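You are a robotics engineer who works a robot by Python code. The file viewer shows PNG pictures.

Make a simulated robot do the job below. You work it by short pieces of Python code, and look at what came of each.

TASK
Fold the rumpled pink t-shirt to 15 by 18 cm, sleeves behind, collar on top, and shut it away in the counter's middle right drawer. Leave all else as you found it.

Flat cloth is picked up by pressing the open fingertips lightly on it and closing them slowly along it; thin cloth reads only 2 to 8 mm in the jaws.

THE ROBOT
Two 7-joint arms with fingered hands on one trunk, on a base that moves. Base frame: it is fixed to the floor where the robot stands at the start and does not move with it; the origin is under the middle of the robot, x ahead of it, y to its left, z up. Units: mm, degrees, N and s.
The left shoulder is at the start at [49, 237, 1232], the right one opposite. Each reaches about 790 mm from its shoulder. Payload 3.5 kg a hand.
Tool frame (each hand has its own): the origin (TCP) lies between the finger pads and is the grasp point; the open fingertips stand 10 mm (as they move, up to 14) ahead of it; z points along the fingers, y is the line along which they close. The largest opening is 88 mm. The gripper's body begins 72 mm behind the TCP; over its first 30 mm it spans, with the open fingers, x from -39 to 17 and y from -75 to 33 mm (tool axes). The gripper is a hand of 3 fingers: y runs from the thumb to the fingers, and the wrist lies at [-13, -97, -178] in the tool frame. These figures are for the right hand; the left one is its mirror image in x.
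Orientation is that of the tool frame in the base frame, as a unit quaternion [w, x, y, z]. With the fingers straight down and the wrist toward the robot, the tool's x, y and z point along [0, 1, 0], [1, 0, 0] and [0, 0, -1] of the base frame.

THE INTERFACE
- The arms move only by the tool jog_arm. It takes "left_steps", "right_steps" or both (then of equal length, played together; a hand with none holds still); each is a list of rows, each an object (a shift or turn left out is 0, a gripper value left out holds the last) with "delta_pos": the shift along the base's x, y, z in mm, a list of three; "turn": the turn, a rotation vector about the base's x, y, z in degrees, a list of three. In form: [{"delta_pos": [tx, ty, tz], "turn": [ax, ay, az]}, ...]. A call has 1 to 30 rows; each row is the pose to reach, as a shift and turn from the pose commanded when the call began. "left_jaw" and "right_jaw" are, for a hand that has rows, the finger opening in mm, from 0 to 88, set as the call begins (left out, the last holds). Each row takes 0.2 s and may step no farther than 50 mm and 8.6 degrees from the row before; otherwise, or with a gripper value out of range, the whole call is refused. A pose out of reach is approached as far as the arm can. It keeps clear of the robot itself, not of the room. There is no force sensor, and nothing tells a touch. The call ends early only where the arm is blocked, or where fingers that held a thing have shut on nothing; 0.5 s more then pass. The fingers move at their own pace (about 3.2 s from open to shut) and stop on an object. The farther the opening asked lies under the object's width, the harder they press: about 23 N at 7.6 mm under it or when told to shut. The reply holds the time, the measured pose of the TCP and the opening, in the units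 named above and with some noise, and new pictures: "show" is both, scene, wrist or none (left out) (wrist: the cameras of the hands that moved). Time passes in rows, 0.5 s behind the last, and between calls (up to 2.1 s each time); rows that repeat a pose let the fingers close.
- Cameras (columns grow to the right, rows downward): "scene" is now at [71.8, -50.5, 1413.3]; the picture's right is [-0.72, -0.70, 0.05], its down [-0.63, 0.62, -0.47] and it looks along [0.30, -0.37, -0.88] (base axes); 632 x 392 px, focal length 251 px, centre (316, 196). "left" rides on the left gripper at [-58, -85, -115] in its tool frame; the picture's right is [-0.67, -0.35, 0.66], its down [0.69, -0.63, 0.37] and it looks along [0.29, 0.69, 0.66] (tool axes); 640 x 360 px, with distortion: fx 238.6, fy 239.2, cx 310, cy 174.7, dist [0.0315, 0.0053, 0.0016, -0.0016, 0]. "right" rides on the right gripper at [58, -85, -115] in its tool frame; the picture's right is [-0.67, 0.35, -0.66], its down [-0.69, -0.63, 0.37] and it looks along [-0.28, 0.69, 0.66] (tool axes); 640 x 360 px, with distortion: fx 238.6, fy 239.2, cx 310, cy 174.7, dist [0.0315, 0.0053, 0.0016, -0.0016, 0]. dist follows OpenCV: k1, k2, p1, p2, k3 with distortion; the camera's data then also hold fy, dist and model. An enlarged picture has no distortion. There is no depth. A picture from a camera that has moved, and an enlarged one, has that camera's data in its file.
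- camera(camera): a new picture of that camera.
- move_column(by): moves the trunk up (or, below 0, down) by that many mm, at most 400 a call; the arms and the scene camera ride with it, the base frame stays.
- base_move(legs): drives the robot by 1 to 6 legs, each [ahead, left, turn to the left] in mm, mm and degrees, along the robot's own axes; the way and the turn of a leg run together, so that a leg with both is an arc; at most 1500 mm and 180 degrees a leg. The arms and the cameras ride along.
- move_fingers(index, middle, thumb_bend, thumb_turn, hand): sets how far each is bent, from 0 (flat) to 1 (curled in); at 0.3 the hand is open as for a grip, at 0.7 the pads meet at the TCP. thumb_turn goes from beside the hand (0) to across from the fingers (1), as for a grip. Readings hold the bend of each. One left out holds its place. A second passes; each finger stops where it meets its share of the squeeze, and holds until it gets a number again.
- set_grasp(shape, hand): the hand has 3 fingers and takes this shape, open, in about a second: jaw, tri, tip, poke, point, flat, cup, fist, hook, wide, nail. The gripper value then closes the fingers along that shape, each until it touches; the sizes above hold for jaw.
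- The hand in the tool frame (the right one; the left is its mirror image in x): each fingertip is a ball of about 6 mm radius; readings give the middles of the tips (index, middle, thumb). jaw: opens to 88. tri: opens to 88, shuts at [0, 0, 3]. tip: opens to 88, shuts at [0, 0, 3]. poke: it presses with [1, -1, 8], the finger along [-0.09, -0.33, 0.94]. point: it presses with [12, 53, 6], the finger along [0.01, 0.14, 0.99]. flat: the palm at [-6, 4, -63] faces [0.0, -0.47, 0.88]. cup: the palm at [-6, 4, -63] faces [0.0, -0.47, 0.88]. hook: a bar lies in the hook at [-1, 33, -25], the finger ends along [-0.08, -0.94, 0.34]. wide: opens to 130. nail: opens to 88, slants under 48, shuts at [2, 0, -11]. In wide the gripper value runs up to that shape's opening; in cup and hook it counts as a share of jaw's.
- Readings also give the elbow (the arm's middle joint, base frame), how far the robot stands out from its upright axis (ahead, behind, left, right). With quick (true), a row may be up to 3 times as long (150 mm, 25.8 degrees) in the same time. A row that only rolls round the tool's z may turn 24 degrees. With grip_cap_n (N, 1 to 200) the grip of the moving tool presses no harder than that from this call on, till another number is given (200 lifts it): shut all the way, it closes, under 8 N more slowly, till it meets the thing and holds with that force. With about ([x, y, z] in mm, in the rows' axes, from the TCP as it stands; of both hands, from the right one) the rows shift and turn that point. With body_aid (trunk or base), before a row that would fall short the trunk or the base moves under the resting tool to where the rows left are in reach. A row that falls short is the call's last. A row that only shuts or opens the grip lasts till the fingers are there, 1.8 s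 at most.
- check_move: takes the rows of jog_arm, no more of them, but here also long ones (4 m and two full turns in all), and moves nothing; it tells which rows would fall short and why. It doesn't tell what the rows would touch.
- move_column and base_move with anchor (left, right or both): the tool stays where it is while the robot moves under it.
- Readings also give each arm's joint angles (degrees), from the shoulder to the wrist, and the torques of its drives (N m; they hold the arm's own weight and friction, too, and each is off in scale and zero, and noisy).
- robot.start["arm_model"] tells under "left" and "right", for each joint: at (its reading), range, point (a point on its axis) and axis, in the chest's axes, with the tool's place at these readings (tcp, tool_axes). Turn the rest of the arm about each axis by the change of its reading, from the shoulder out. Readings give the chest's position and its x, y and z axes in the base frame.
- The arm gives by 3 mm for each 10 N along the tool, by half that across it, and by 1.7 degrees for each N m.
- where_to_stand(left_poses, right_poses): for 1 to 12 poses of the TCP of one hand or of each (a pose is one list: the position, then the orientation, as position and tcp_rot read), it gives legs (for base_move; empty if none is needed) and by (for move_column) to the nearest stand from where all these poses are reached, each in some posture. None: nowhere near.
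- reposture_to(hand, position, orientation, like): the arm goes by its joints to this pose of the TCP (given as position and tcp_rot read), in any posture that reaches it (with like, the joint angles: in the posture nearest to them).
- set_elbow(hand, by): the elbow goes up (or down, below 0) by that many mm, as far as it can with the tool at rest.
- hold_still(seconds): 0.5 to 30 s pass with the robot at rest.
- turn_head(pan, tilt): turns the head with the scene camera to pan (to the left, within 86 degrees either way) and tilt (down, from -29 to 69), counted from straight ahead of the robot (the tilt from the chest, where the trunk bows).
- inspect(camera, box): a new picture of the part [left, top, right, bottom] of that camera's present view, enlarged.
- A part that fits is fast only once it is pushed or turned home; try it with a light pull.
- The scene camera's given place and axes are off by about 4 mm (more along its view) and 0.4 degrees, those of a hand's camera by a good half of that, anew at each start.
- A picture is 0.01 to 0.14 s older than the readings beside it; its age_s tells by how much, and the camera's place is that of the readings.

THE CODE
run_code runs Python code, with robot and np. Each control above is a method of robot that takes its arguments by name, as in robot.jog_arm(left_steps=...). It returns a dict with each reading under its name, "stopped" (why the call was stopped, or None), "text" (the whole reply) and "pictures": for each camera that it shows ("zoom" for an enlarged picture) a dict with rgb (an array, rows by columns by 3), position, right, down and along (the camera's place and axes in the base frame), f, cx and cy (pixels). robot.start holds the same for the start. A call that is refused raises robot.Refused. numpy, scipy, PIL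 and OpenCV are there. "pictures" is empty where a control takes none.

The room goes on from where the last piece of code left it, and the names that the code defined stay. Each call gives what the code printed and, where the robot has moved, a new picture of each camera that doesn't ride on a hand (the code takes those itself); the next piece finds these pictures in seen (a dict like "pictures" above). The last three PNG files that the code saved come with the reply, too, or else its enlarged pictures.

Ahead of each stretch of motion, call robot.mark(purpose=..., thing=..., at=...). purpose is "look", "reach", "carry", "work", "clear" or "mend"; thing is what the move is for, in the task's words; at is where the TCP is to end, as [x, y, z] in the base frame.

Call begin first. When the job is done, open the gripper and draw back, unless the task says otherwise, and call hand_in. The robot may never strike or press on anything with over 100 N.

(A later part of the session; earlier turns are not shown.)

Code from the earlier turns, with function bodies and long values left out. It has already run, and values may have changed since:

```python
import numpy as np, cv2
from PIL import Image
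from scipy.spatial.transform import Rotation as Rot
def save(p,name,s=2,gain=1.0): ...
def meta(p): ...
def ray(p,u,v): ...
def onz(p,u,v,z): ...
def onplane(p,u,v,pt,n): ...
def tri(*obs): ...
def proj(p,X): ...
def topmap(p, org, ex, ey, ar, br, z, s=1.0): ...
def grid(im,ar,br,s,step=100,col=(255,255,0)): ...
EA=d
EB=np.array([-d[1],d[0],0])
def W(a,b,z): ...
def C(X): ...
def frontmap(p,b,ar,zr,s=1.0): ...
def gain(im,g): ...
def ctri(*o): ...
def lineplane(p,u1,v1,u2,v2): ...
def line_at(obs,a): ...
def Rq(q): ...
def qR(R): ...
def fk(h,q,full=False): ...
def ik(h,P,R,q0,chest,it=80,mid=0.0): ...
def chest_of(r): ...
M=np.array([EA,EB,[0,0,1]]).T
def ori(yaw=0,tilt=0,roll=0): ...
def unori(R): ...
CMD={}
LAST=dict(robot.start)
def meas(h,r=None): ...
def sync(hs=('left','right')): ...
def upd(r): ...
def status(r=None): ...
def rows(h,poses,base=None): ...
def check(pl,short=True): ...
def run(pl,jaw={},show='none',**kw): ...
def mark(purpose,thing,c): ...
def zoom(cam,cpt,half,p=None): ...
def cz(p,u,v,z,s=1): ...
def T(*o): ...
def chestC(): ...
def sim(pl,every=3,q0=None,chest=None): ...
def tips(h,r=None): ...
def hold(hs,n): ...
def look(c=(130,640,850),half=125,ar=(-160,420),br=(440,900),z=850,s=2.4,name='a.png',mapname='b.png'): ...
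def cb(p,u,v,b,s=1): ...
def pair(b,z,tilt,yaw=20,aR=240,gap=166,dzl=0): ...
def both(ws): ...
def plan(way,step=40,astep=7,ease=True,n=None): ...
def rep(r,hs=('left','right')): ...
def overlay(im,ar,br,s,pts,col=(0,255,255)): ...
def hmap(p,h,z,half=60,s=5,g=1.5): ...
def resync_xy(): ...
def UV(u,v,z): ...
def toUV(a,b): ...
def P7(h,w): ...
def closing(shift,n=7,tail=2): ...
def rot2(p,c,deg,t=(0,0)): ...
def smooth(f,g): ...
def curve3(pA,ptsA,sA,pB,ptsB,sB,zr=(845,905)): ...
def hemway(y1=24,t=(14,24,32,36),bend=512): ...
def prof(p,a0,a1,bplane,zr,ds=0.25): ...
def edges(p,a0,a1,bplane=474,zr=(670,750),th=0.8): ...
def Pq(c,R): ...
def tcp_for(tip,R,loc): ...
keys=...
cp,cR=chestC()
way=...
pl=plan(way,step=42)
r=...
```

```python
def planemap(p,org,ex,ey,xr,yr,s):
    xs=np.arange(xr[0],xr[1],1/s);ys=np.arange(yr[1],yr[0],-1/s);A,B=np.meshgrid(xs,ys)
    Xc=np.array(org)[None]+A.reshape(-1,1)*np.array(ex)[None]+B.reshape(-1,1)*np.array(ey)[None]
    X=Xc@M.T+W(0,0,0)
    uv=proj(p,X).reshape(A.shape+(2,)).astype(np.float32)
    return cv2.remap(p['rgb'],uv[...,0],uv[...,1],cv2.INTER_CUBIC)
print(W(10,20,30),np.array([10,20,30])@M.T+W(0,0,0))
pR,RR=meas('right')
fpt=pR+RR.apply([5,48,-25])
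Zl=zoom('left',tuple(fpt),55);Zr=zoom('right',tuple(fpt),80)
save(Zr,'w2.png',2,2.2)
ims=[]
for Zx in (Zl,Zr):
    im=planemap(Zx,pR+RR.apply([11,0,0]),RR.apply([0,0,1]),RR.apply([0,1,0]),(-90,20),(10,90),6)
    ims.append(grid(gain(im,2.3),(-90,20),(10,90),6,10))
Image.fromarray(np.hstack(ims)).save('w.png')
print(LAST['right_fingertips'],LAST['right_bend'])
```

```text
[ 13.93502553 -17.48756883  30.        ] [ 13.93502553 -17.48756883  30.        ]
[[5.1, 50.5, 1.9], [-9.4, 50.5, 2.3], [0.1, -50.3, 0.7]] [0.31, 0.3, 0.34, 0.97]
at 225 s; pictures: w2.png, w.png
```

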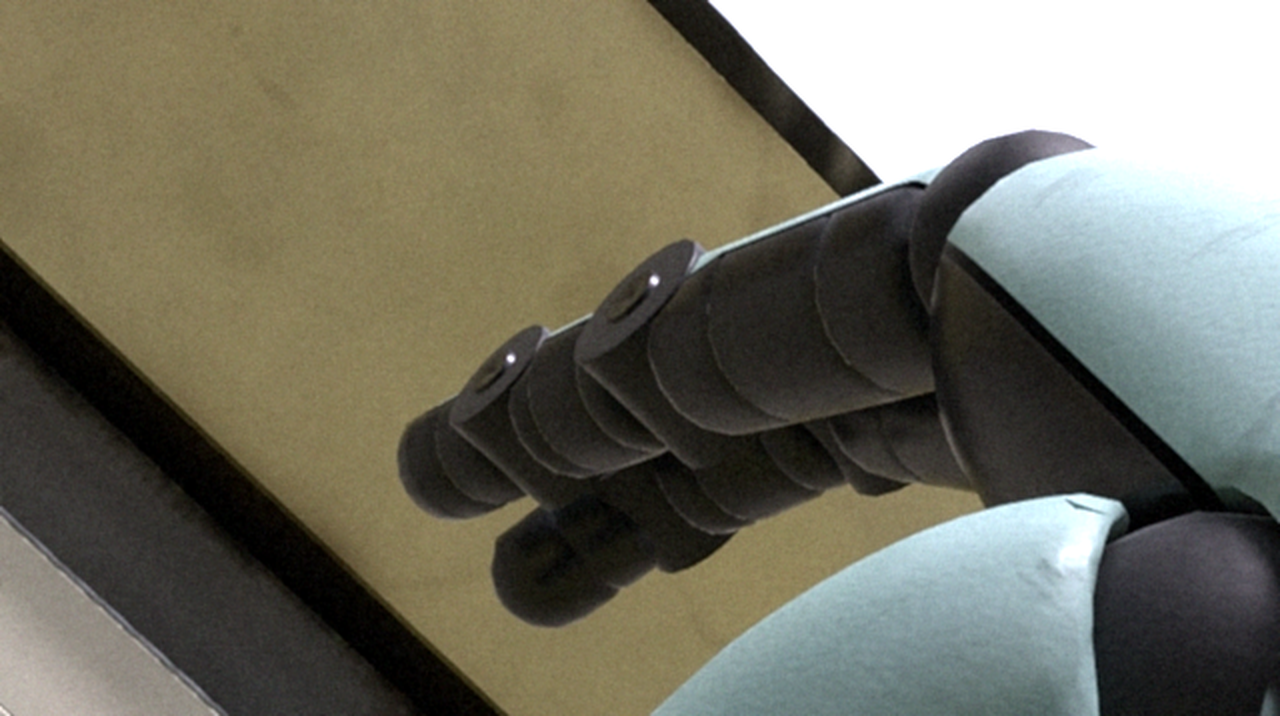

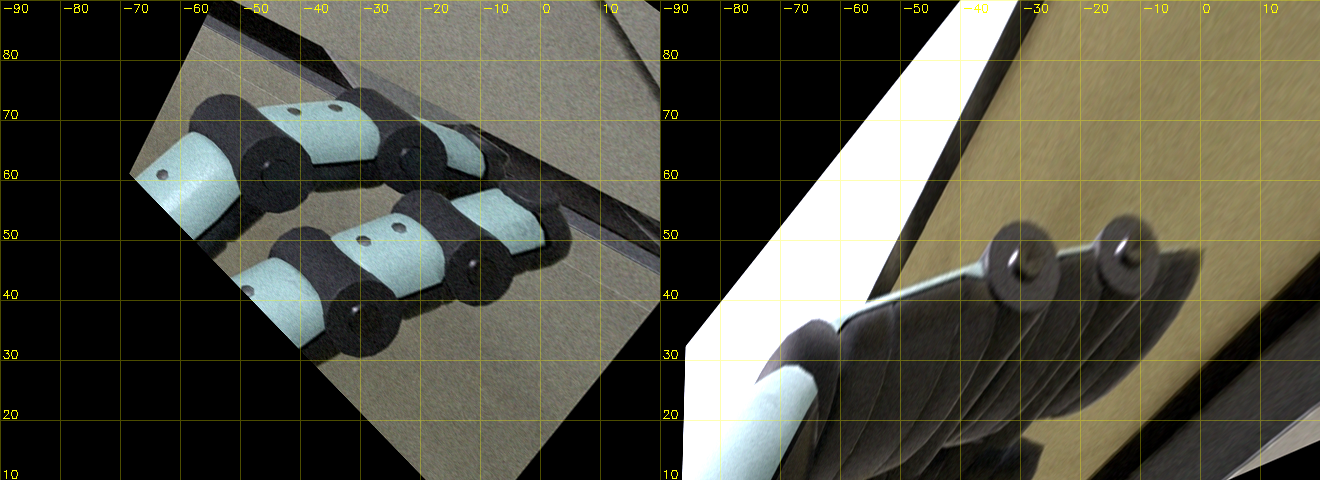

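```python
ims=[]
for x in (12,-2.5):
    im=planemap(Zl,pR+RR.apply([x,0,0]),RR.apply([0,0,1]),RR.apply([0,1,0]),(-80,20),(10,80),6.5)
    ims.append(grid(gain(im,2.6),(-80,20),(10,80),6.5,10))
Image.fromarray(np.hstack(ims)).save('w.png')
FI=np.array([[5.5,24,-62],[5.3,39,-30],[5.2,46,-10],[5.1,50.5,1.9]])
FM=np.array([[-9,31,-68],[-9.2,51.5,-33],[-9.3,54,-11],[-9.4,50.5,2.3]])
def dense(F): return np.vstack([np.linspace(F[i],F[i+1],14) for i in range(len(F)-1)])
def clear(P,lipb=473.1):
    b,z=P[:,1],P[:,2]
    da=np.hypot(np.maximum(464.4-b,0),np.maximum(735.5-z,0))
    dl=np.hypot(np.maximum(np.maximum(lipb-b,b-lipb-5),0),np.maximum(z-706.5,0))
    return da.min()-6.5,dl.min()-6.3
for yaw in (0,10):
  for t in (40,45,50,55,60,65,70):
    R=ori(yaw,t);best=None
    for tb in np.arange(480,500,1.):
        for tz in np.arange(695,716,.5):
            p=np.array([340,tb,tz])-R.apply(FM[-1])
            cm=clear(p+R.apply(dense(FM)));ci=clear(p+R.apply(dense(FI)))
            if min(cm[0],ci[0])>2 and min(cm[1],ci[1])>0:
                if best is None or tz<best[1]: best=(tb,tz,np.round(cm,1),np.round(ci,1))
    print(yaw,t,best)
```

```text
0 40 None
0 45 None
0 50 None
0 55 None
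0 60 (np.float64(483.0), np.float64(712.0), array([2.6, 1.1]), array([13.3,  0.1]))
0 65 (np.float64(499.0), np.float64(711.0), array([2.2, 9.6]), array([14.8,  0.1]))
0 70 (np.float64(480.0), np.float64(713.0), array([6.8, 0.5]), array([15.9,  0.3]))
10 40 None
10 45 None
10 50 None
10 55 None
10 60 (np.float64(483.0), np.float64(712.5), array([2.1, 1.4]), array([13.3,  0.2]))
10 65 (np.float64(490.0), np.float64(712.0), array([2.6, 5.6]), array([14.7,  0. ]))
10 70 (np.float64(480.0), np.float64(713.0), array([6.7, 0.5]), array([15.9,  0.3]))
at 225 s; pictures: w.png
```

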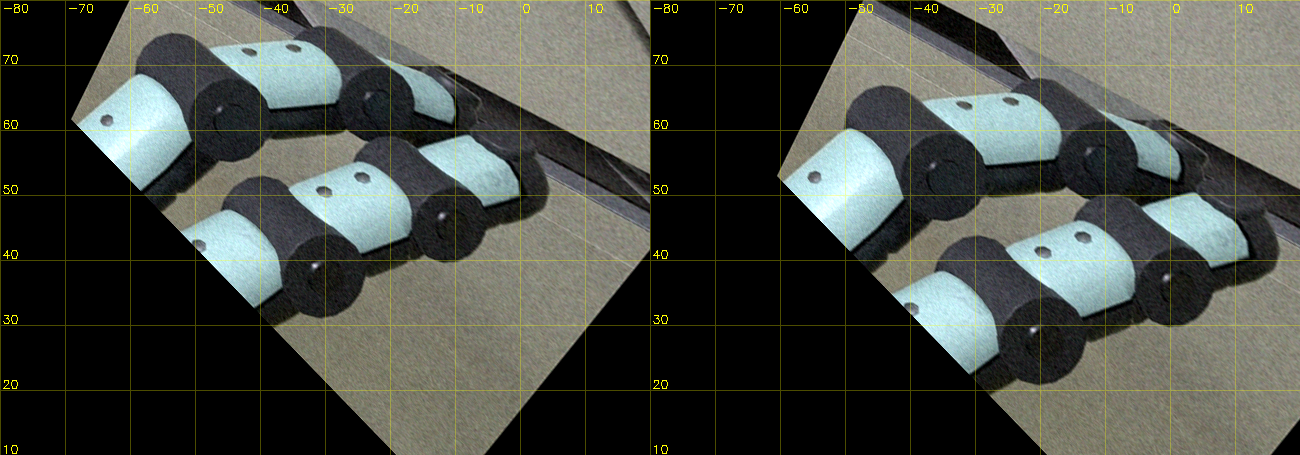

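```python
FM=np.array([[-9,31,-68],[-9.2,53,-34.5],[-9.3,55.5,-11],[-9.4,50.5,2.3]])
def oriL(yaw,t,phi): return Rot.from_euler('y',phi,degrees=True)*ori(yaw,t)
for yaw in (12,):
 for phi in (20,30,40):
  for t in (52,56,60,65,70):
    R=oriL(yaw,t,phi);best=None
    for tb in np.arange(480,498,1.):
        for tz in np.arange(695,716,.5):
            p=np.array([340,tb,tz])-R.apply(FM[-1])
            cm=clear(p+R.apply(dense(FM)));ci=clear(p+R.apply(dense(FI)))
            if min(cm[0],ci[0])>3 and min(cm[1],ci[1])>0:
                if best is None or tz<best[1]: best=(float(tb),float(tz),np.round(cm,1),np.round(ci,1),(p+R.apply([0,-50,1])).round(0))
    # passing over the lip
    p=np.array([340,479,714.5])-R.apply(FM[-1])
    print(yaw,phi,t,best,'pass',np.round(clear(p+R.apply(dense(FM))),1),np.round(clear(p+R.apply(dense(FI))),1))
```

```text
12 20 52 (497.0, 704.5, array([3.2, 7. ]), array([11.9,  0.2]), array([317., 434., 630.])) pass [-0.9  1.8] [6.5 6.8]
12 20 56 (497.0, 705.5, array([4.2, 6.6]), array([13.2,  0.2]), array([314., 439., 627.])) pass [0.7 1.8] [7.5 6.7]
12 20 60 (497.0, 706.5, array([5.3, 6.2]), array([14.4,  0.1]), array([312., 445., 625.])) pass [2.2 1.8] [8.5 6.7]
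12 20 65 (486.0, 708.0, array([8.6, 0.1]), array([15.8,  0.2]), array([309., 441., 623.])) pass [4.1 1.8] [9.5 6.7]
12 20 70 (486.0, 709.0, array([10. ,  0.5]), array([15. ,  0.4]), array([306., 449., 621.])) pass [5.7 1.8] [9.5 6.4]
12 30 52 (497.0, 703.0, array([7.4, 4.2]), array([13. ,  0.2]), array([304., 434., 633.])) pass [0.7 1.8] [5.1 9. ]
12 30 56 (496.0, 704.0, array([8.3, 3.4]), array([14.2,  0. ]), array([301., 438., 631.])) pass [2.3 1.8] [6. 9.]
12 30 60 (495.0, 705.0, array([9.3, 2.8]), array([15.3,  0. ]), array([298., 443., 629.])) pass [3.8 1.8] [6.8 8.9]
12 30 65 (489.0, 706.5, array([11.4,  0.5]), array([15.3,  0.5]), array([295., 444., 628.])) pass [5.5 1.8] [7.3 8.8]
12 30 70 (489.0, 707.5, array([12.8,  0.5]), array([14.3,  0.5]), array([291., 452., 627.])) pass [7.  1.8] [7.3 8.5]
12 40 52 (496.0, 702.0, array([11.7,  0.9]), array([14.1,  0.1]), array([293., 433., 639.])) pass [3.  1.8] [ 3.9 11. ]
12 40 56 (495.0, 703.0, array([12.4,  0.3]), array([15. ,  0.2]), array([289., 437., 638.])) pass [4.4 1.8] [ 4.6 10.9]
12 40 60 (495.0, 704.0, array([13.2,  0.1]), array([15.6,  0.4]), array([286., 443., 637.])) pass [5.7 1.8] [ 5.3 10.9]
12 40 65 (495.0, 705.5, array([14.1,  0.1]), array([14.3,  0.6]), array([282., 450., 636.])) pass [7.2 1.8] [ 5.3 10.7]
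12 40 70 (491.0, 707.0, array([15.3,  0. ]), array([12.8,  1.3]), array([278., 454., 636.])) pass [8.5 1.8] [ 5.3 10.4]
at 225 s; pictures: none, as the robot has not moved
```

```python
Zr0=zoom('right',(270,474,715),60)
def hookpose(tip,yaw,t,phi):
    R=oriL(yaw,t,phi);return (np.array(tip,float)-R.apply(FM[-1]),R)
pl=plan({'right':[hookpose((335,452,717),12,62,28)]},step=30)
sim(pl,3)
mark('reach','lip of the middle right drawer',tuple(hookpose((335,490,702),12,50,28)[0]))
if check(pl):
    r=run(pl);status(r);print(tips('right'))
    Zr1=zoom('right',(315,474,715),90);save(Zr1,'w2.png',2,2.2)
    Zl=zoom('left',(330,465,715),55);save(Zl,'w.png',2,2.2)
    for nm,Zx,ar in (('r0',Zr0,(250,290)),('r1',Zr1,(275,300)),('l',Zl,(270,290))):
        print(nm,C(Zx['position']).round(1),[(float(a),float(b)) for a,b in edges(Zx,*ar,th=2.0)])
```

```text
right 0 [333. 337. 681.] [ 6. 59.  4.] e0 [2, 23, -26, 113, -89, -28, 118] elb [ 531. -102.  730.] wr [382. 140. 690.]
right 3 [318. 397. 681.] [-23.  59.  40.] e0 [15, 24, -30, 99, -94, -39, 150] elb [527. -31. 723.] wr [368. 200. 665.]
right 5 [311. 425. 680.] [-36.  56.  54.] e0 [22, 24, -33, 91, -93, -45, 164] elb [521.   4. 725.] wr [358. 229. 653.]
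6 rows: every row is in reach
left [ 69.9 338.9 935.6] [-29.7  25.3   0. ] err [ 0.3  0.3 -1.1] grip 35.3 q [110, 86, -83, 144, 53, -58, 97] elbow [-294.  124. 1109.]
right [310.6 425.3 679.9] [-35.6  56.   54.6] err [-0.6  0.4 -0.5] grip 80.6 q [20, 21, -30, 91, -99, -41, 165] elbow [510.  -8. 719.]
t 228.8 base [ 183. -157.] 0.2 chest [ 184.  -90. 1019.] travel [-108.0, 346.0]
[[321.9 448.8 723.5]
 [334.3 452.2 716.7]
 [293.8 403.  638. ]]
r0 [303.5 177.6 669. ] [(734.5, -38.7), (725.0, 10.5), (722.0, 2.6), (704.0, 39.8), (694.8, 3.4), (693.2, 2.9), (691.8, 3.0), (689.8, 2.4), (681.5, 38.7), (678.2, -2.9), (676.2, -2.8), (674.5, -3.0), (671.8, -2.6)]
r1 [277.8 274.9 672.7] [(734.0, -35.8), (722.2, 10.9), (719.2, 4.7), (703.0, 36.9), (701.0, -3.7), (693.8, 3.0), (691.2, 2.4), (689.2, 2.5), (680.5, 31.0)]
l [  56.8  200.5 1003.1] [(740.0, -2.1), (727.0, -30.5), (724.8, 3.1), (723.2, 2.5), (711.8, -2.1), (707.0, 18.2), (703.8, -3.5), (701.0, -2.6), (693.2, -2.1), (690.2, -2.2), (688.2, -2.3)]
at 230 s; pictures: scene, w2.png, w.png
```

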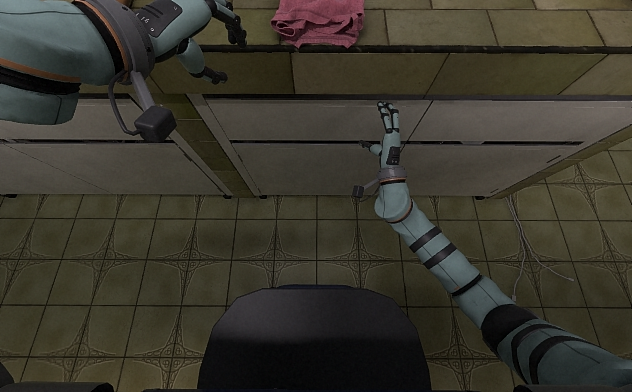

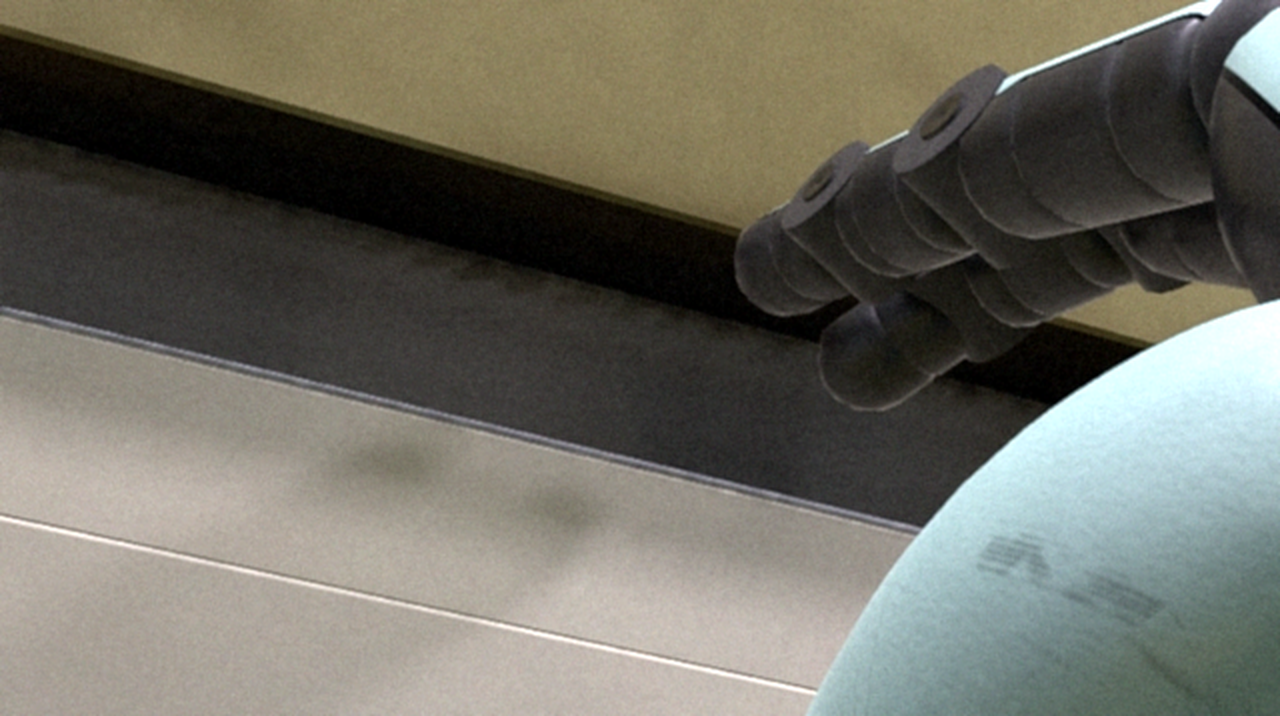

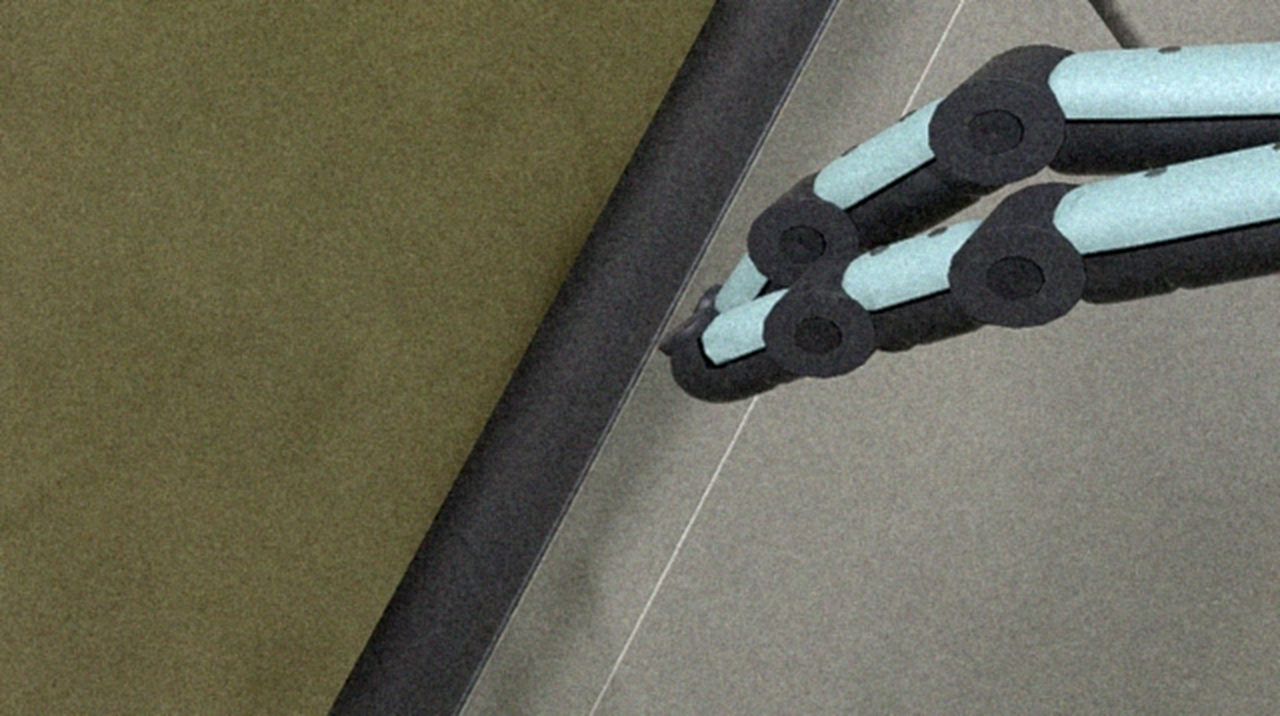

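```python
tp=tips('right')
for nm,Zx in (('r1',Zr1),('l',Zl)):
    print(nm,(proj(Zx,np.array([W(*t) for t in tp[:2]]))*2+0.5).round(0))
def raypt(p,u,v,b,s=2):
    u=(u+.5)/s-.5;v=(v+.5)/s-.5
    d=np.array(p['along'])+np.array(p['right'])*(u-p['cx'])/p['f']+np.array(p['down'])*(v-p['cy'])/p['f']
    o=C(p['position']);d=M.T@d
    return (o+d*(b-o[1])/d[1]).round(1)
print(raypt(Zr1,780,265,448.8),raypt(Zr1,865,365,452.2),tp)
print(T((Zr1,780,265,2),(Zl,715,360,2)))
```

```text
r1 [[765. 262.]
 [849. 354.]]
l [[727. 355.]
 [766. 318.]]
[323.6 448.8 723.6] [336.4 452.2 716. ] [[321.9 448.8 723.5]
 [334.3 452.2 716.7]
 [293.8 403.  638. ]]
(array([322.9, 450.3, 723.3]), [1.2, 1.2])
at 230 s; pictures: none, as the robot has not moved
```

```python
def clear(P,lipb=475.):
    b,z=P[:,1],P[:,2]
    da=np.hypot(np.maximum(466-b,0),np.maximum(732-z,0))
    dl=np.hypot(np.maximum(np.maximum(lipb-b,b-lipb-5),0),np.maximum(z-703.7,0))
    return da.min()-6.5,dl.min()-6.3
way=[hookpose((335,468,712.5),12,62,28),hookpose((335,488,711.5),12,62,28),hookpose((335,494,705),12,55,27),hookpose((335,494,698.5),12,46,26)]
pl=plan({'right':way},step=[12,10,6,5],astep=5)
for p_,R_ in pl['right']: print((p_+R_.apply(FM[-1])).round(1),np.round(clear(p_+R_.apply(dense(FM))),1),np.round(clear(p_+R_.apply(dense(FI))),1))
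if check(pl):
    r=run(pl);status(r);print(tips('right'))
    Zl=zoom('left',(330,475,715),55);save(Zl,'w.png',2,2.2)
    Zr1=zoom('right',(325,478,712),90);save(Zr1,'w2.png',2,2.2)
```

```text
[335.  456.9 715.2] [12.  15.1] [ 9.4 21.9]
[335.  467.9 712.5] [6.7 5. ] [ 6.3 12.5]
[335.  480.1 712. ] [3.4 2. ] [6.5 8.8]
[335.  487.9 711.5] [1.8 4.9] [6.7 8.4]
[334.8 492.2 707.4] [1.9 5.2] [8.9 4.9]
[335.  495.1 703.2] [3.1 5.6] [10.4  1.8]
[335.  494.8 699.8] [4.1 3.8] [11.3 -0.9]
[335.  494.  698.5] [4.3 2.9] [11.7 -2. ]
8 rows: every row is in reach
left [ 69.9 339.  935.5] [-29.7  25.3   0. ] err [ 0.3  0.5 -1.2] grip 35.3 q [110, 86, -83, 144, 53, -58, 97] elbow [-295.  125. 1108.]
right [318.1 456.4 667.9] [-15.7  45.3  37.5] err [-0.3  0.3 -0.1] grip 83.2 q [23, 23, -23, 94, -63, -19, 120] elbow [520.  12. 726.]
t 235.1 base [ 183. -157.] 0.2 chest [ 184.  -90. 1019.] travel [-108.0, 346.0]
[[322.3 490.9 704.9]
 [334.5 494.3 697.7]
 [308.1 422.  631.3]]
at 235 s; pictures: scene, w.png, w2.png
```

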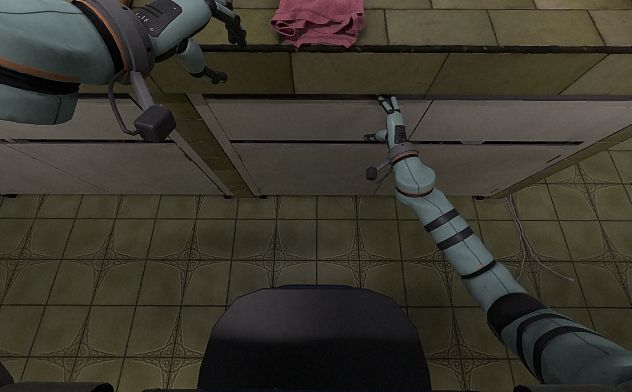

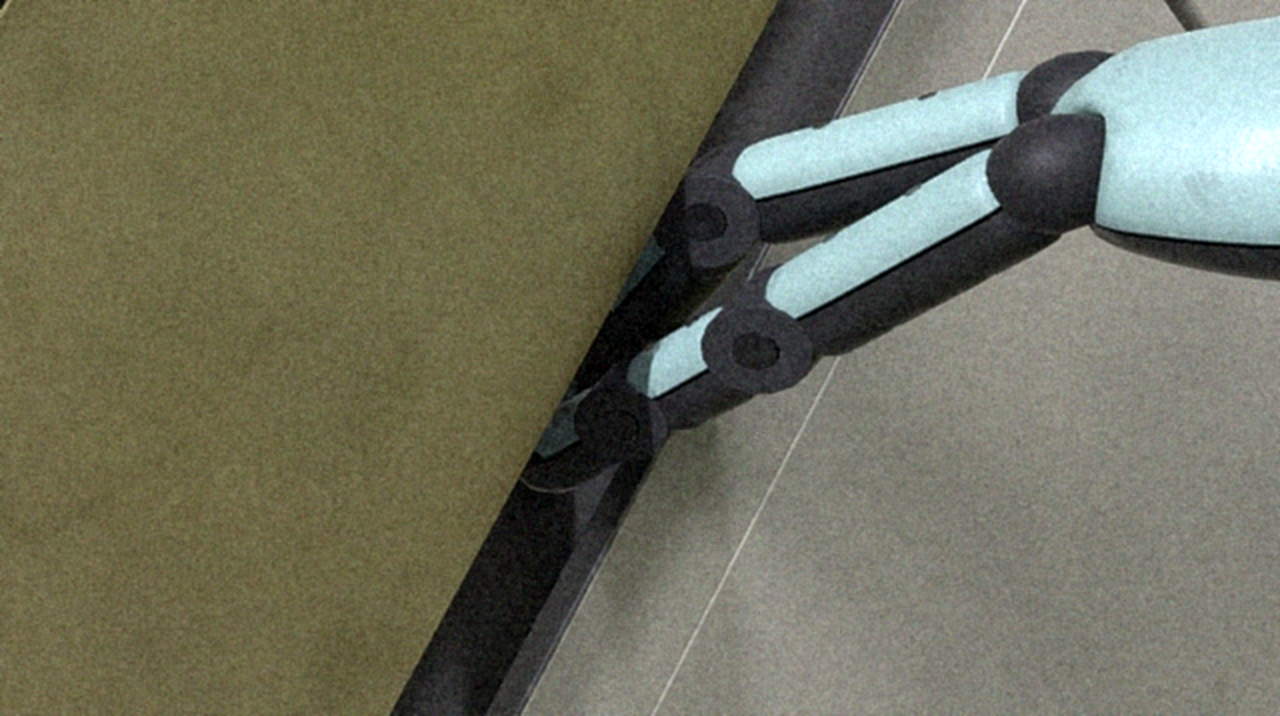

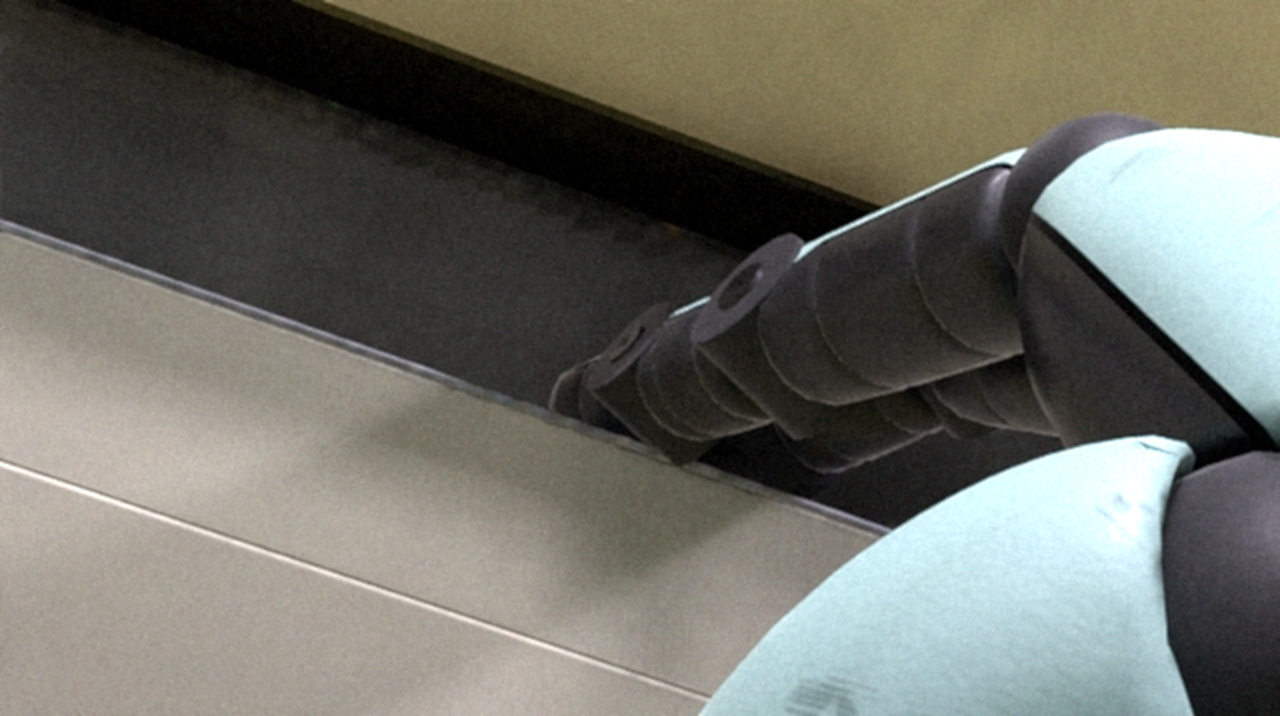

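```python
p=seen['scene'];print(C(p['position']),[cz(p,316,285,z) for z in (300,550,700)])
way=[hookpose((335,474,698),12,45,25),hookpose((335,448,695),13,38,19),hookpose((335,418,692),14,30,12)]
pl=plan({'right':way},step=[9,13,15],astep=5)
mark('work','pull the middle right drawer open',tuple(hookpose((335,175,692),25,28,8)[0]))
if check(pl):
    r=run(pl);status(r);print(tips('right'))
    Zl=zoom('left',(330,420,705),70);save(Zl,'w.png',2,2.2)
    Zs=zoom('scene',(200,420,680),150);save(Zs,'z.png',2,1.8)
```

```text
[ 182.87180903   64.65602416 1182.1       ] [array([183. ,  68.2, 300. ]), array([183. ,  67.2, 550. ]), array([182.9,  66.6, 700. ])]
8 rows: every row is in reach
left [ 69.6 338.3 935.4] [-29.7  25.3   0. ] err [-0.  -0.2 -1.3] grip 35.3 q [110, 86, -83, 144, 53, -58, 97] elbow [-294.  125. 1108.]
right [332.1 373.2 675.8] [ 6.7 33.8 14.1] err [0.2 1.  6.9] grip 80.9 q [25, 49, -40, 119, -12, -45, 94] elbow [630.  24. 797.]
t 237.2 base [ 183. -157.] 0.2 chest [ 184.  -92. 1019.] travel [-108.0, 346.0]
[[320.9 415.1 704.8]
 [335.7 420.2 699.4]
 [336.9 332.3 647.1]]
at 239 s; pictures: scene, w.png, z.png
```

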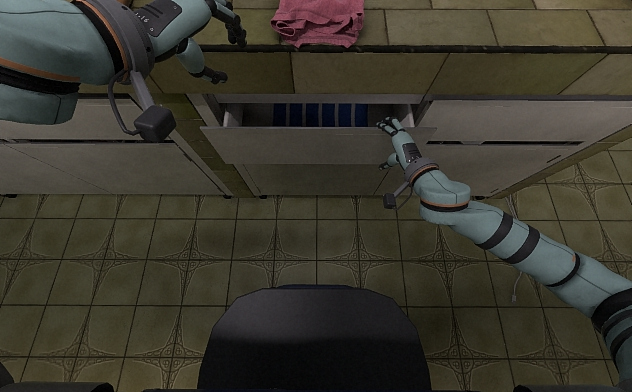

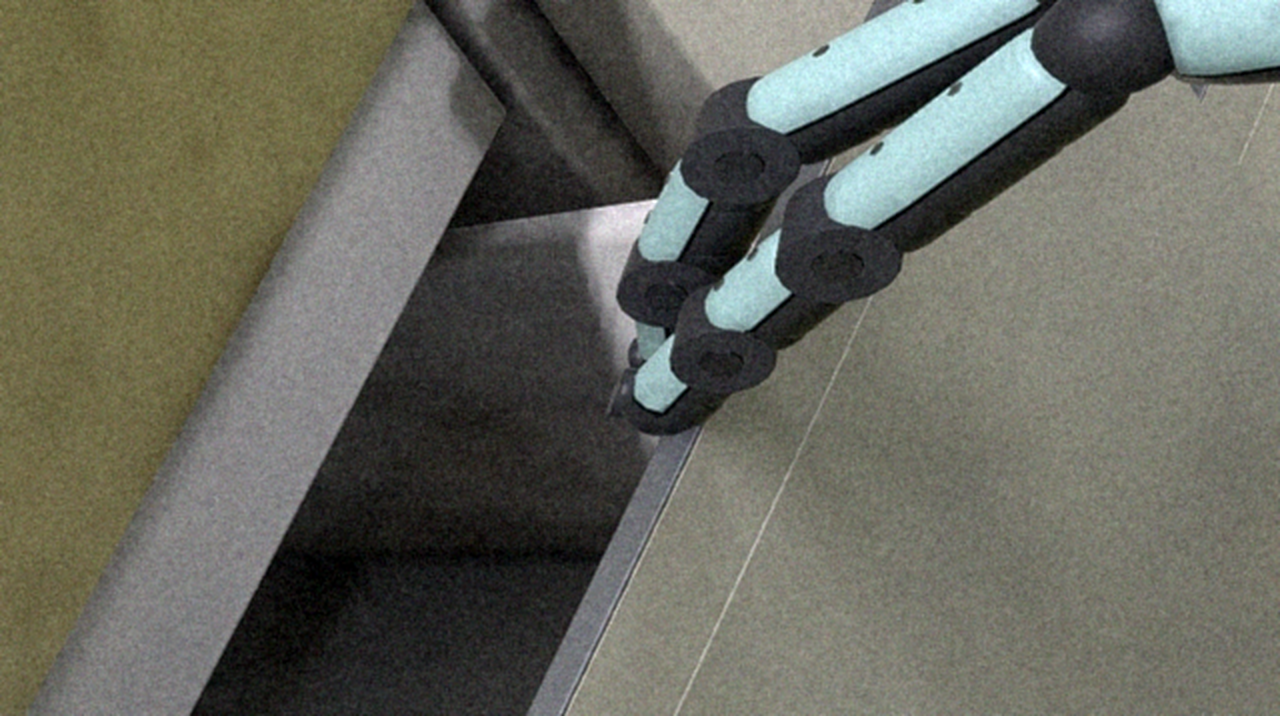

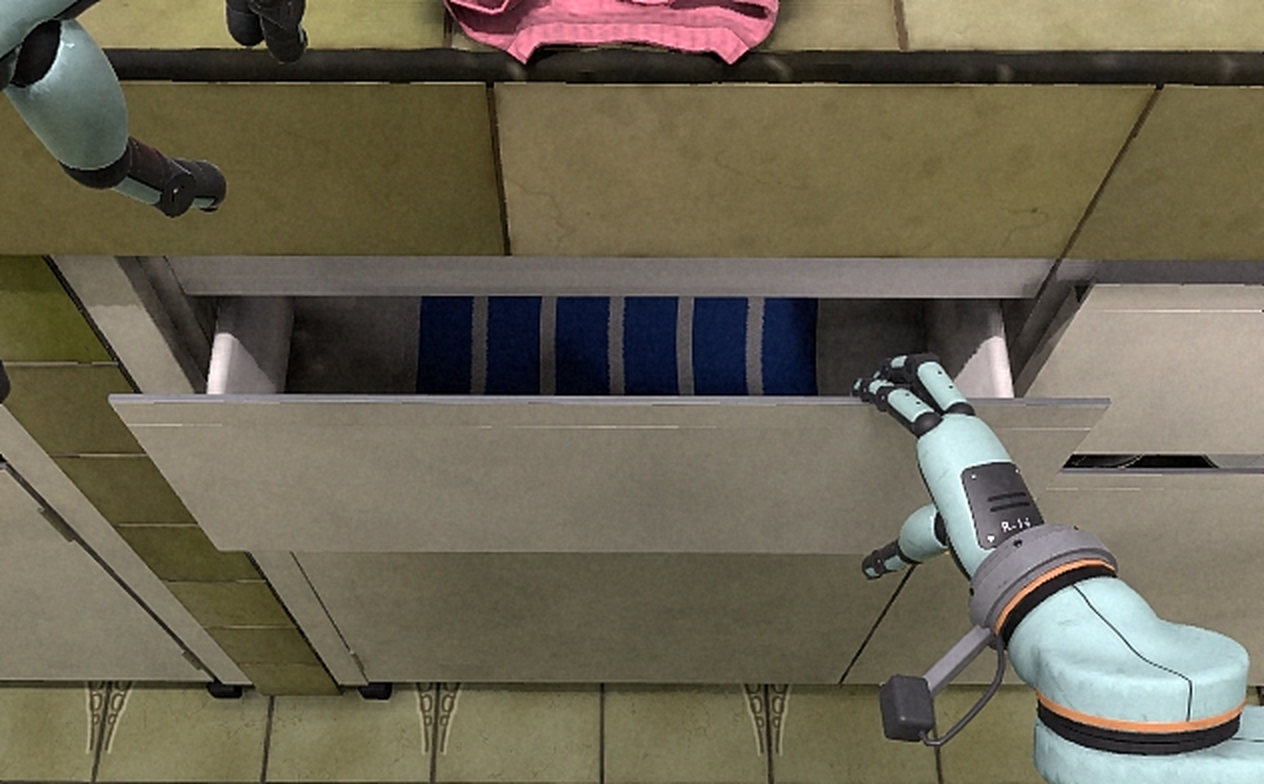

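```python
way=[hookpose((335,395,695.5),15,30,12),hookpose((335,300,696),21,31,12),hookpose((335,215,696),27,33,12)]
pl=plan({'right':way},step=[18,26,24],astep=5)
sim(pl,3);check(pl)
pl2=plan({'right':way+[hookpose((335,150,696),32,35,12)]},step=26);check(pl2)
```

```text
right 0 [332. 366. 670.] [ 7. 32. 14.] e0 [24, 50, -40, 119, -11, -45, 93] elb [630.  22. 798.] wr [408. 201. 762.]
right 3 [335. 300. 672.] [11. 34. 14.] e0 [12, 52, -38, 128, -20, -41, 92] elb [645. -36. 803.] wr [421. 139. 760.]
right 6 [338. 226. 670.] [16. 36. 14.] e0 [-5, 52, -34, 133, -38, -30, 93] elb [ 650. -113.  818.] wr [438.  69. 752.]
right 9 [341. 172. 669.] [19. 38. 14.] e0 [-20, 45, -26, 135, -59, -13, 95] elb [ 627. -191.  831.] wr [451.  19. 744.]
10 rows: every row is in reach
12 rows: every row is in reach
at 240 s; pictures: scene
```

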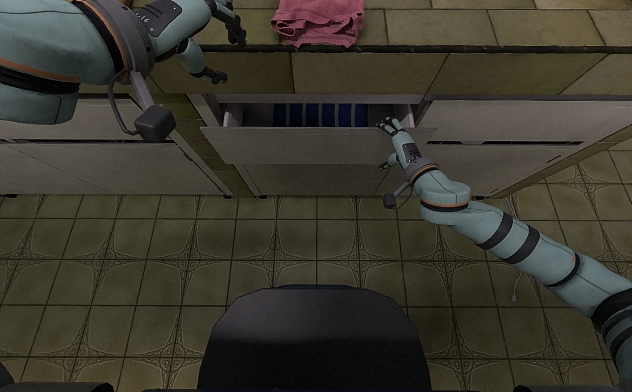

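```python
mark('work','pull the middle right drawer open',tuple(way[-1][0]))
r=run(pl);status(r);print(tips('right'))
Zs=zoom('scene',(180,340,620),170);save(Zs,'z.png',2,1.8)
Zl=zoom('left',(200,380,600),200);save(Zl,'w.png',2,2.2)
```

```text
left [ 70.2 339.2 935.4] [-29.7  25.2  -0.1] err [ 0.6  0.7 -1.3] grip 35.3 q [110, 86, -83, 144, 53, -58, 97] elbow [-294.  125. 1108.]
right [340.9 173.3 670.3] [18.8 37.7 13.8] err [0.1 1.5 1.7] grip 85.1 q [-16, 53, -33, 136, -65, -24, 110] elbow [ 657. -158.  843.]
t 242.8 base [ 183. -157.] 0.2 chest [ 184.  -91. 1019.] travel [-108.0, 346.0]
[[324.2 205.7 695.9]
 [334.9 216.2 696.7]
 [353.5 136.3 638.9]]
at 243 s; pictures: scene, z.png, w.png
```

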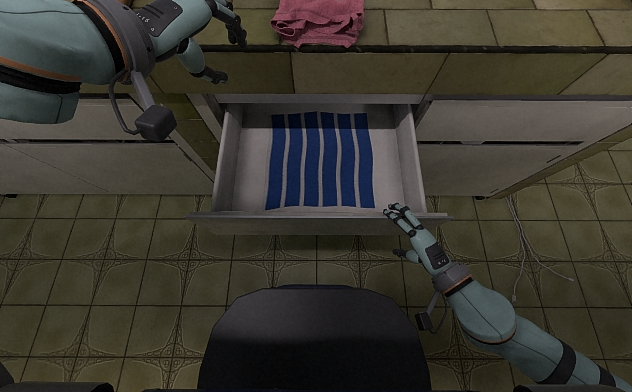

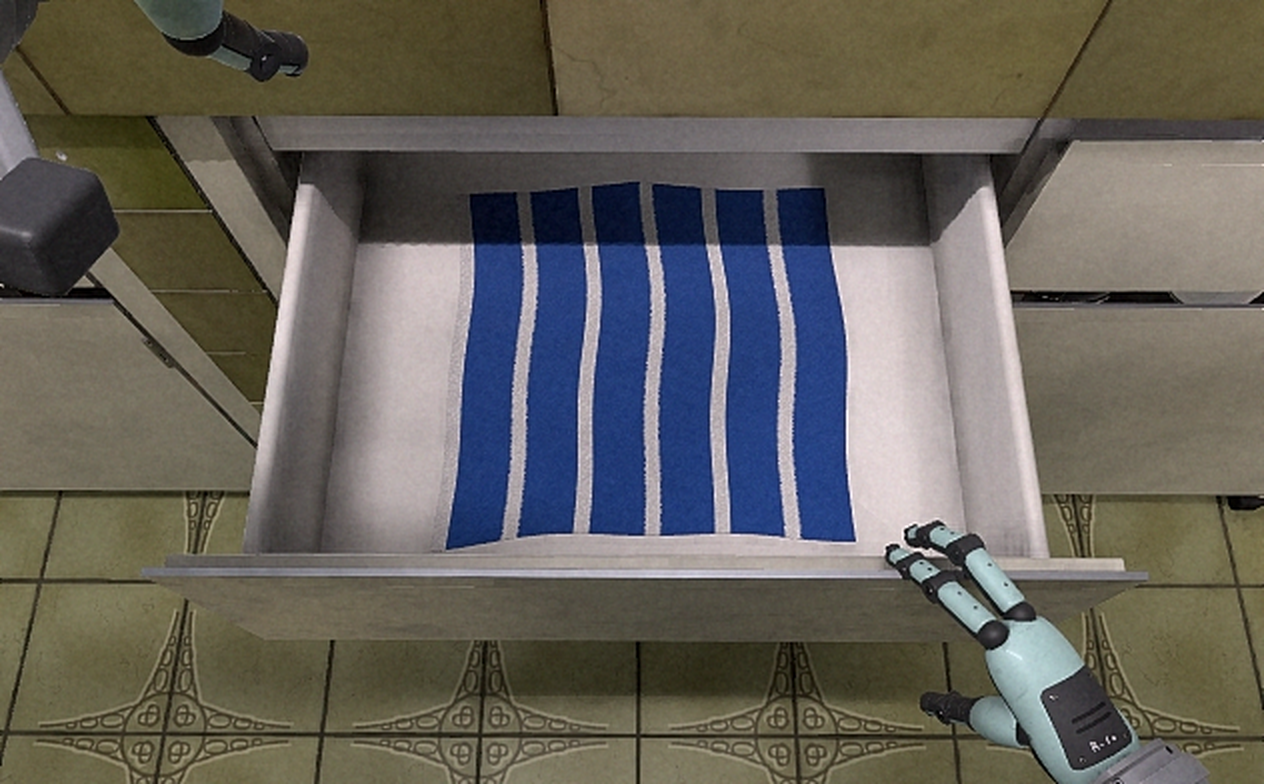

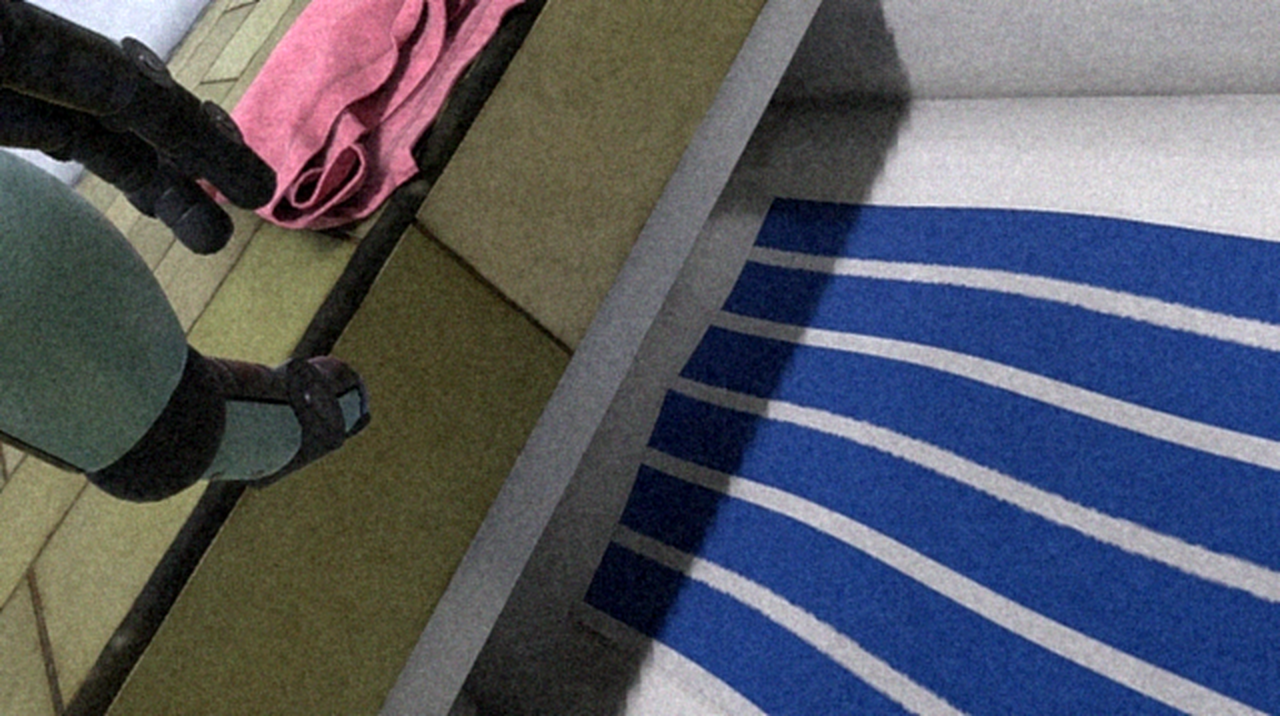

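```python
print(T((Zs,824,188,2),(Zl,775,198,2)),T((Zs,470,195,2),(Zl,582,600,2)),T((Zs,640,183,2),(Zl,667,390,2)))
zf=T((Zs,824,188,2),(Zl,775,198,2))[0][2]
for nm,u,v,z in (('near R',856,542,zf),('near L',446,549,zf),('lip L',143,571,704),('lip R',1147,577,704),('panel back',640,557,682),('floor R',950,400,zf),('floor L',338,400,zf),('rail bottom',640,152,690)):
    print(nm,cz(Zs,u,v,z,2))
Image.fromarray(grid(gain(topmap(Zs,[0,0,0],EA,EB,(-100,460),(180,640),zf,1.8),1.7),(-100,460),(180,640),1.8,50)).save('m.png')
# rail under the apron
print('rail',raypt(Zs,640,152,508),raypt(Zl,600,400,508),raypt(Zl,640,352,508))
```

```text
(array([334.7, 567. , 542.6]), [1.1, 1.1]) (array([ 40.1, 566.4, 531.3]), [0.9, 0.9]) (array([182.4, 577.9, 534.4]), [1.5, 1.5])
near R [338.9 260.3 542.6]
near L [ 46.  253.  542.6]
lip L [-78.8 192.  704. ]
lip R [451.8 192.5 704. ]
panel back [184.2 207.9 682. ]
floor R [418.  373.  542.6]
floor L [-44.6 369.7 542.6]
rail bottom [182.6 477.2 690. ]
rail [182.5 508.  653.3] [130.9 508.  661.4] [165.  508.  652.9]
at 243 s; pictures: m.png
```

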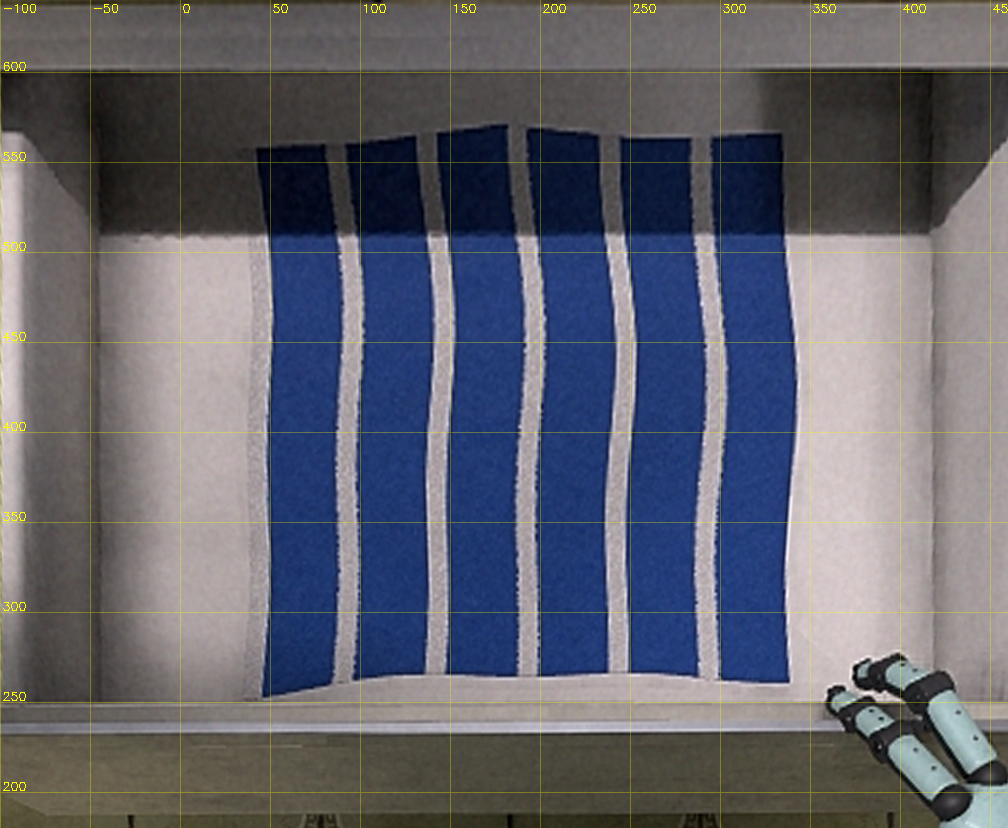

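```python
ZF=537;Zdr0=Zs
pL,RL=CMD['left']
wayR=[hookpose((335,224,716),27,33,12),(np.array([330,240,760.]),ori(22,30)),(np.array([275,370,895.]),ori(22,16)),(np.array([246,470,922.]),ori(22,8))]
wayL=[(pL+[1,3,0],RL),(np.array([80,365,935.]),ori(-28,22)),(np.array([105,425,930.]),ori(-25,14)),(np.array([122,470,922.]),ori(-22,8))]
pl=plan({'right':wayR,'left':wayL},step=[16,36,45,36])
sim(pl,3)
mark('reach','shoulder corners of the folded t-shirt',(246,500,857))
if check(pl):
    r=run(pl,{'right':42,'left':42});status(r)
    r=upd(robot.turn_head(pan=0,tilt=36))
    Zs=zoom('scene',(185,530,865),90);save(Zs,'z.png',2,1.5)
    Zr=zoom('right',(215,505,865),150);save(Zr,'w.png',2,1.5)
    Zl=zoom('left',(155,505,865),150);save(Zl,'w2.png',2,1.9)
```

```text
right 0 [341. 173. 673.] [19. 38. 14.] e0 [-16, 53, -33, 136, -64, -23, 109] elb [ 655. -158.  844.] wr [451.  20. 748.]
right 3 [334. 221. 739.] [22. 32.  4.] e77 [1, 60, -35, 142, -11, -54, 80] elb [677. -74. 845.] wr [439.  80. 801.]
right 6 [305. 301. 836.] [22. 23. -0.] e58 [34, 41, -20, 142, 51, -104, 71] elb [591.  75. 785.] wr [381. 193. 942.]
right 9 [268. 392. 904.] [22. 14.  0.] e0 [65, 38, -23, 126, 76, -119, 80] elb [541. 205. 868.] wr [ 331.  270. 1053.]
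right 12 [246. 470. 922.] [22.  8. -0.] e0 [79, 36, -28, 102, 78, -111, 70] elb [508. 244. 922.] wr [ 303.  363. 1085.]
left 0 [ 70. 339. 937.] [-30.  25.   0.] e18 [108, 86, -81, 142, 54, -59, 97] elb [-296.  128. 1104.] wr [ -25.  213. 1058.]
left 3 [ 77. 357. 936.] [-28.  23.  -0.] e0 [107, 82, -78, 139, 60, -62, 94] elb [-284.  147. 1098.] wr [ -10.  224. 1062.]
left 6 [ 92. 393. 933.] [-26.  18.  -0.] e0 [108, 74, -77, 129, 69, -65, 88] elb [-258.  179. 1095.] wr [  15.  267. 1072.]
left 9 [109. 435. 929.] [-24.  13.  -0.] e0 [109, 65, -77, 115, 78, -68, 82] elb [-223.  210. 1090.] wr [  42.  319. 1081.]
left 12 [122. 470. 922.] [-22.   8.  -0.] e0 [109, 57, -76, 102, 84, -71, 76] elb [-191.  232. 1083.] wr [  65.  363. 1085.]
13 rows: right hand would fall short: row 3, 4, 5, 6, 7, 8, 9, 10, 11, 12, 13 (row 3: joint 4 at its end (1 is at the shoulder); short by 3.0 mm and 1.0 degrees; another posture of the arm reaches the last pose; with body_aid the robot looks for a place from which the rows are in reach)
at 243 s; pictures: scene
```

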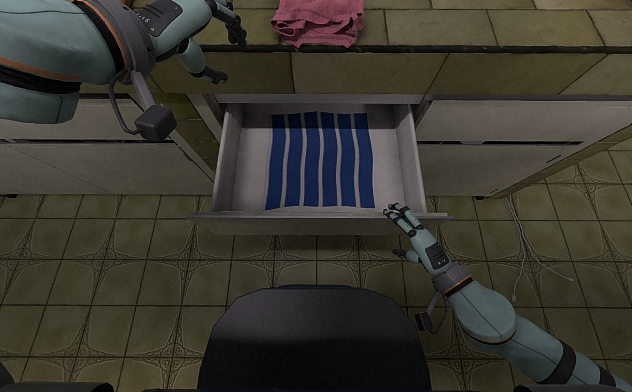

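```python
cp,cR=chestC()
for h in ('left','right'):
    q=np.array(LAST[h+'_joint angles'],float)
    _,_,pts,_=fk(h,q,True);pts=pts@cR.T+cp
    print(h,pts.round(0).tolist(),np.linalg.norm(pts[5]-pts[1]))
for q4 in (120,130,136,140,144):
    q=np.array(LAST['right_joint angles'],float);q[3]=q4
    _,_,pts,_=fk('right',q,True);print(q4,np.linalg.norm(pts[5]-pts[1]).round(0))
```

```text
left [[10.0, -55.0, 1008.0], [-50.0, -30.0, 1026.0], [-128.0, 10.0, 1050.0], [-296.0, 127.0, 1107.0], [-211.0, 170.0, 1095.0], [-23.0, 203.0, 1057.0], [1.0, 245.0, 1031.0]] 235.81689779516768
right [[356.0, -53.0, 1008.0], [423.0, -57.0, 1010.0], [495.0, -91.0, 968.0], [655.0, -157.0, 844.0], [597.0, -99.0, 795.0], [450.0, 20.0, 747.0], [423.0, 66.0, 734.0]] 275.64759634818853
120 344.0
130 301.0
136 274.0
140 255.0
144 237.0
at 243 s; pictures: none, as the robot has not moved
```

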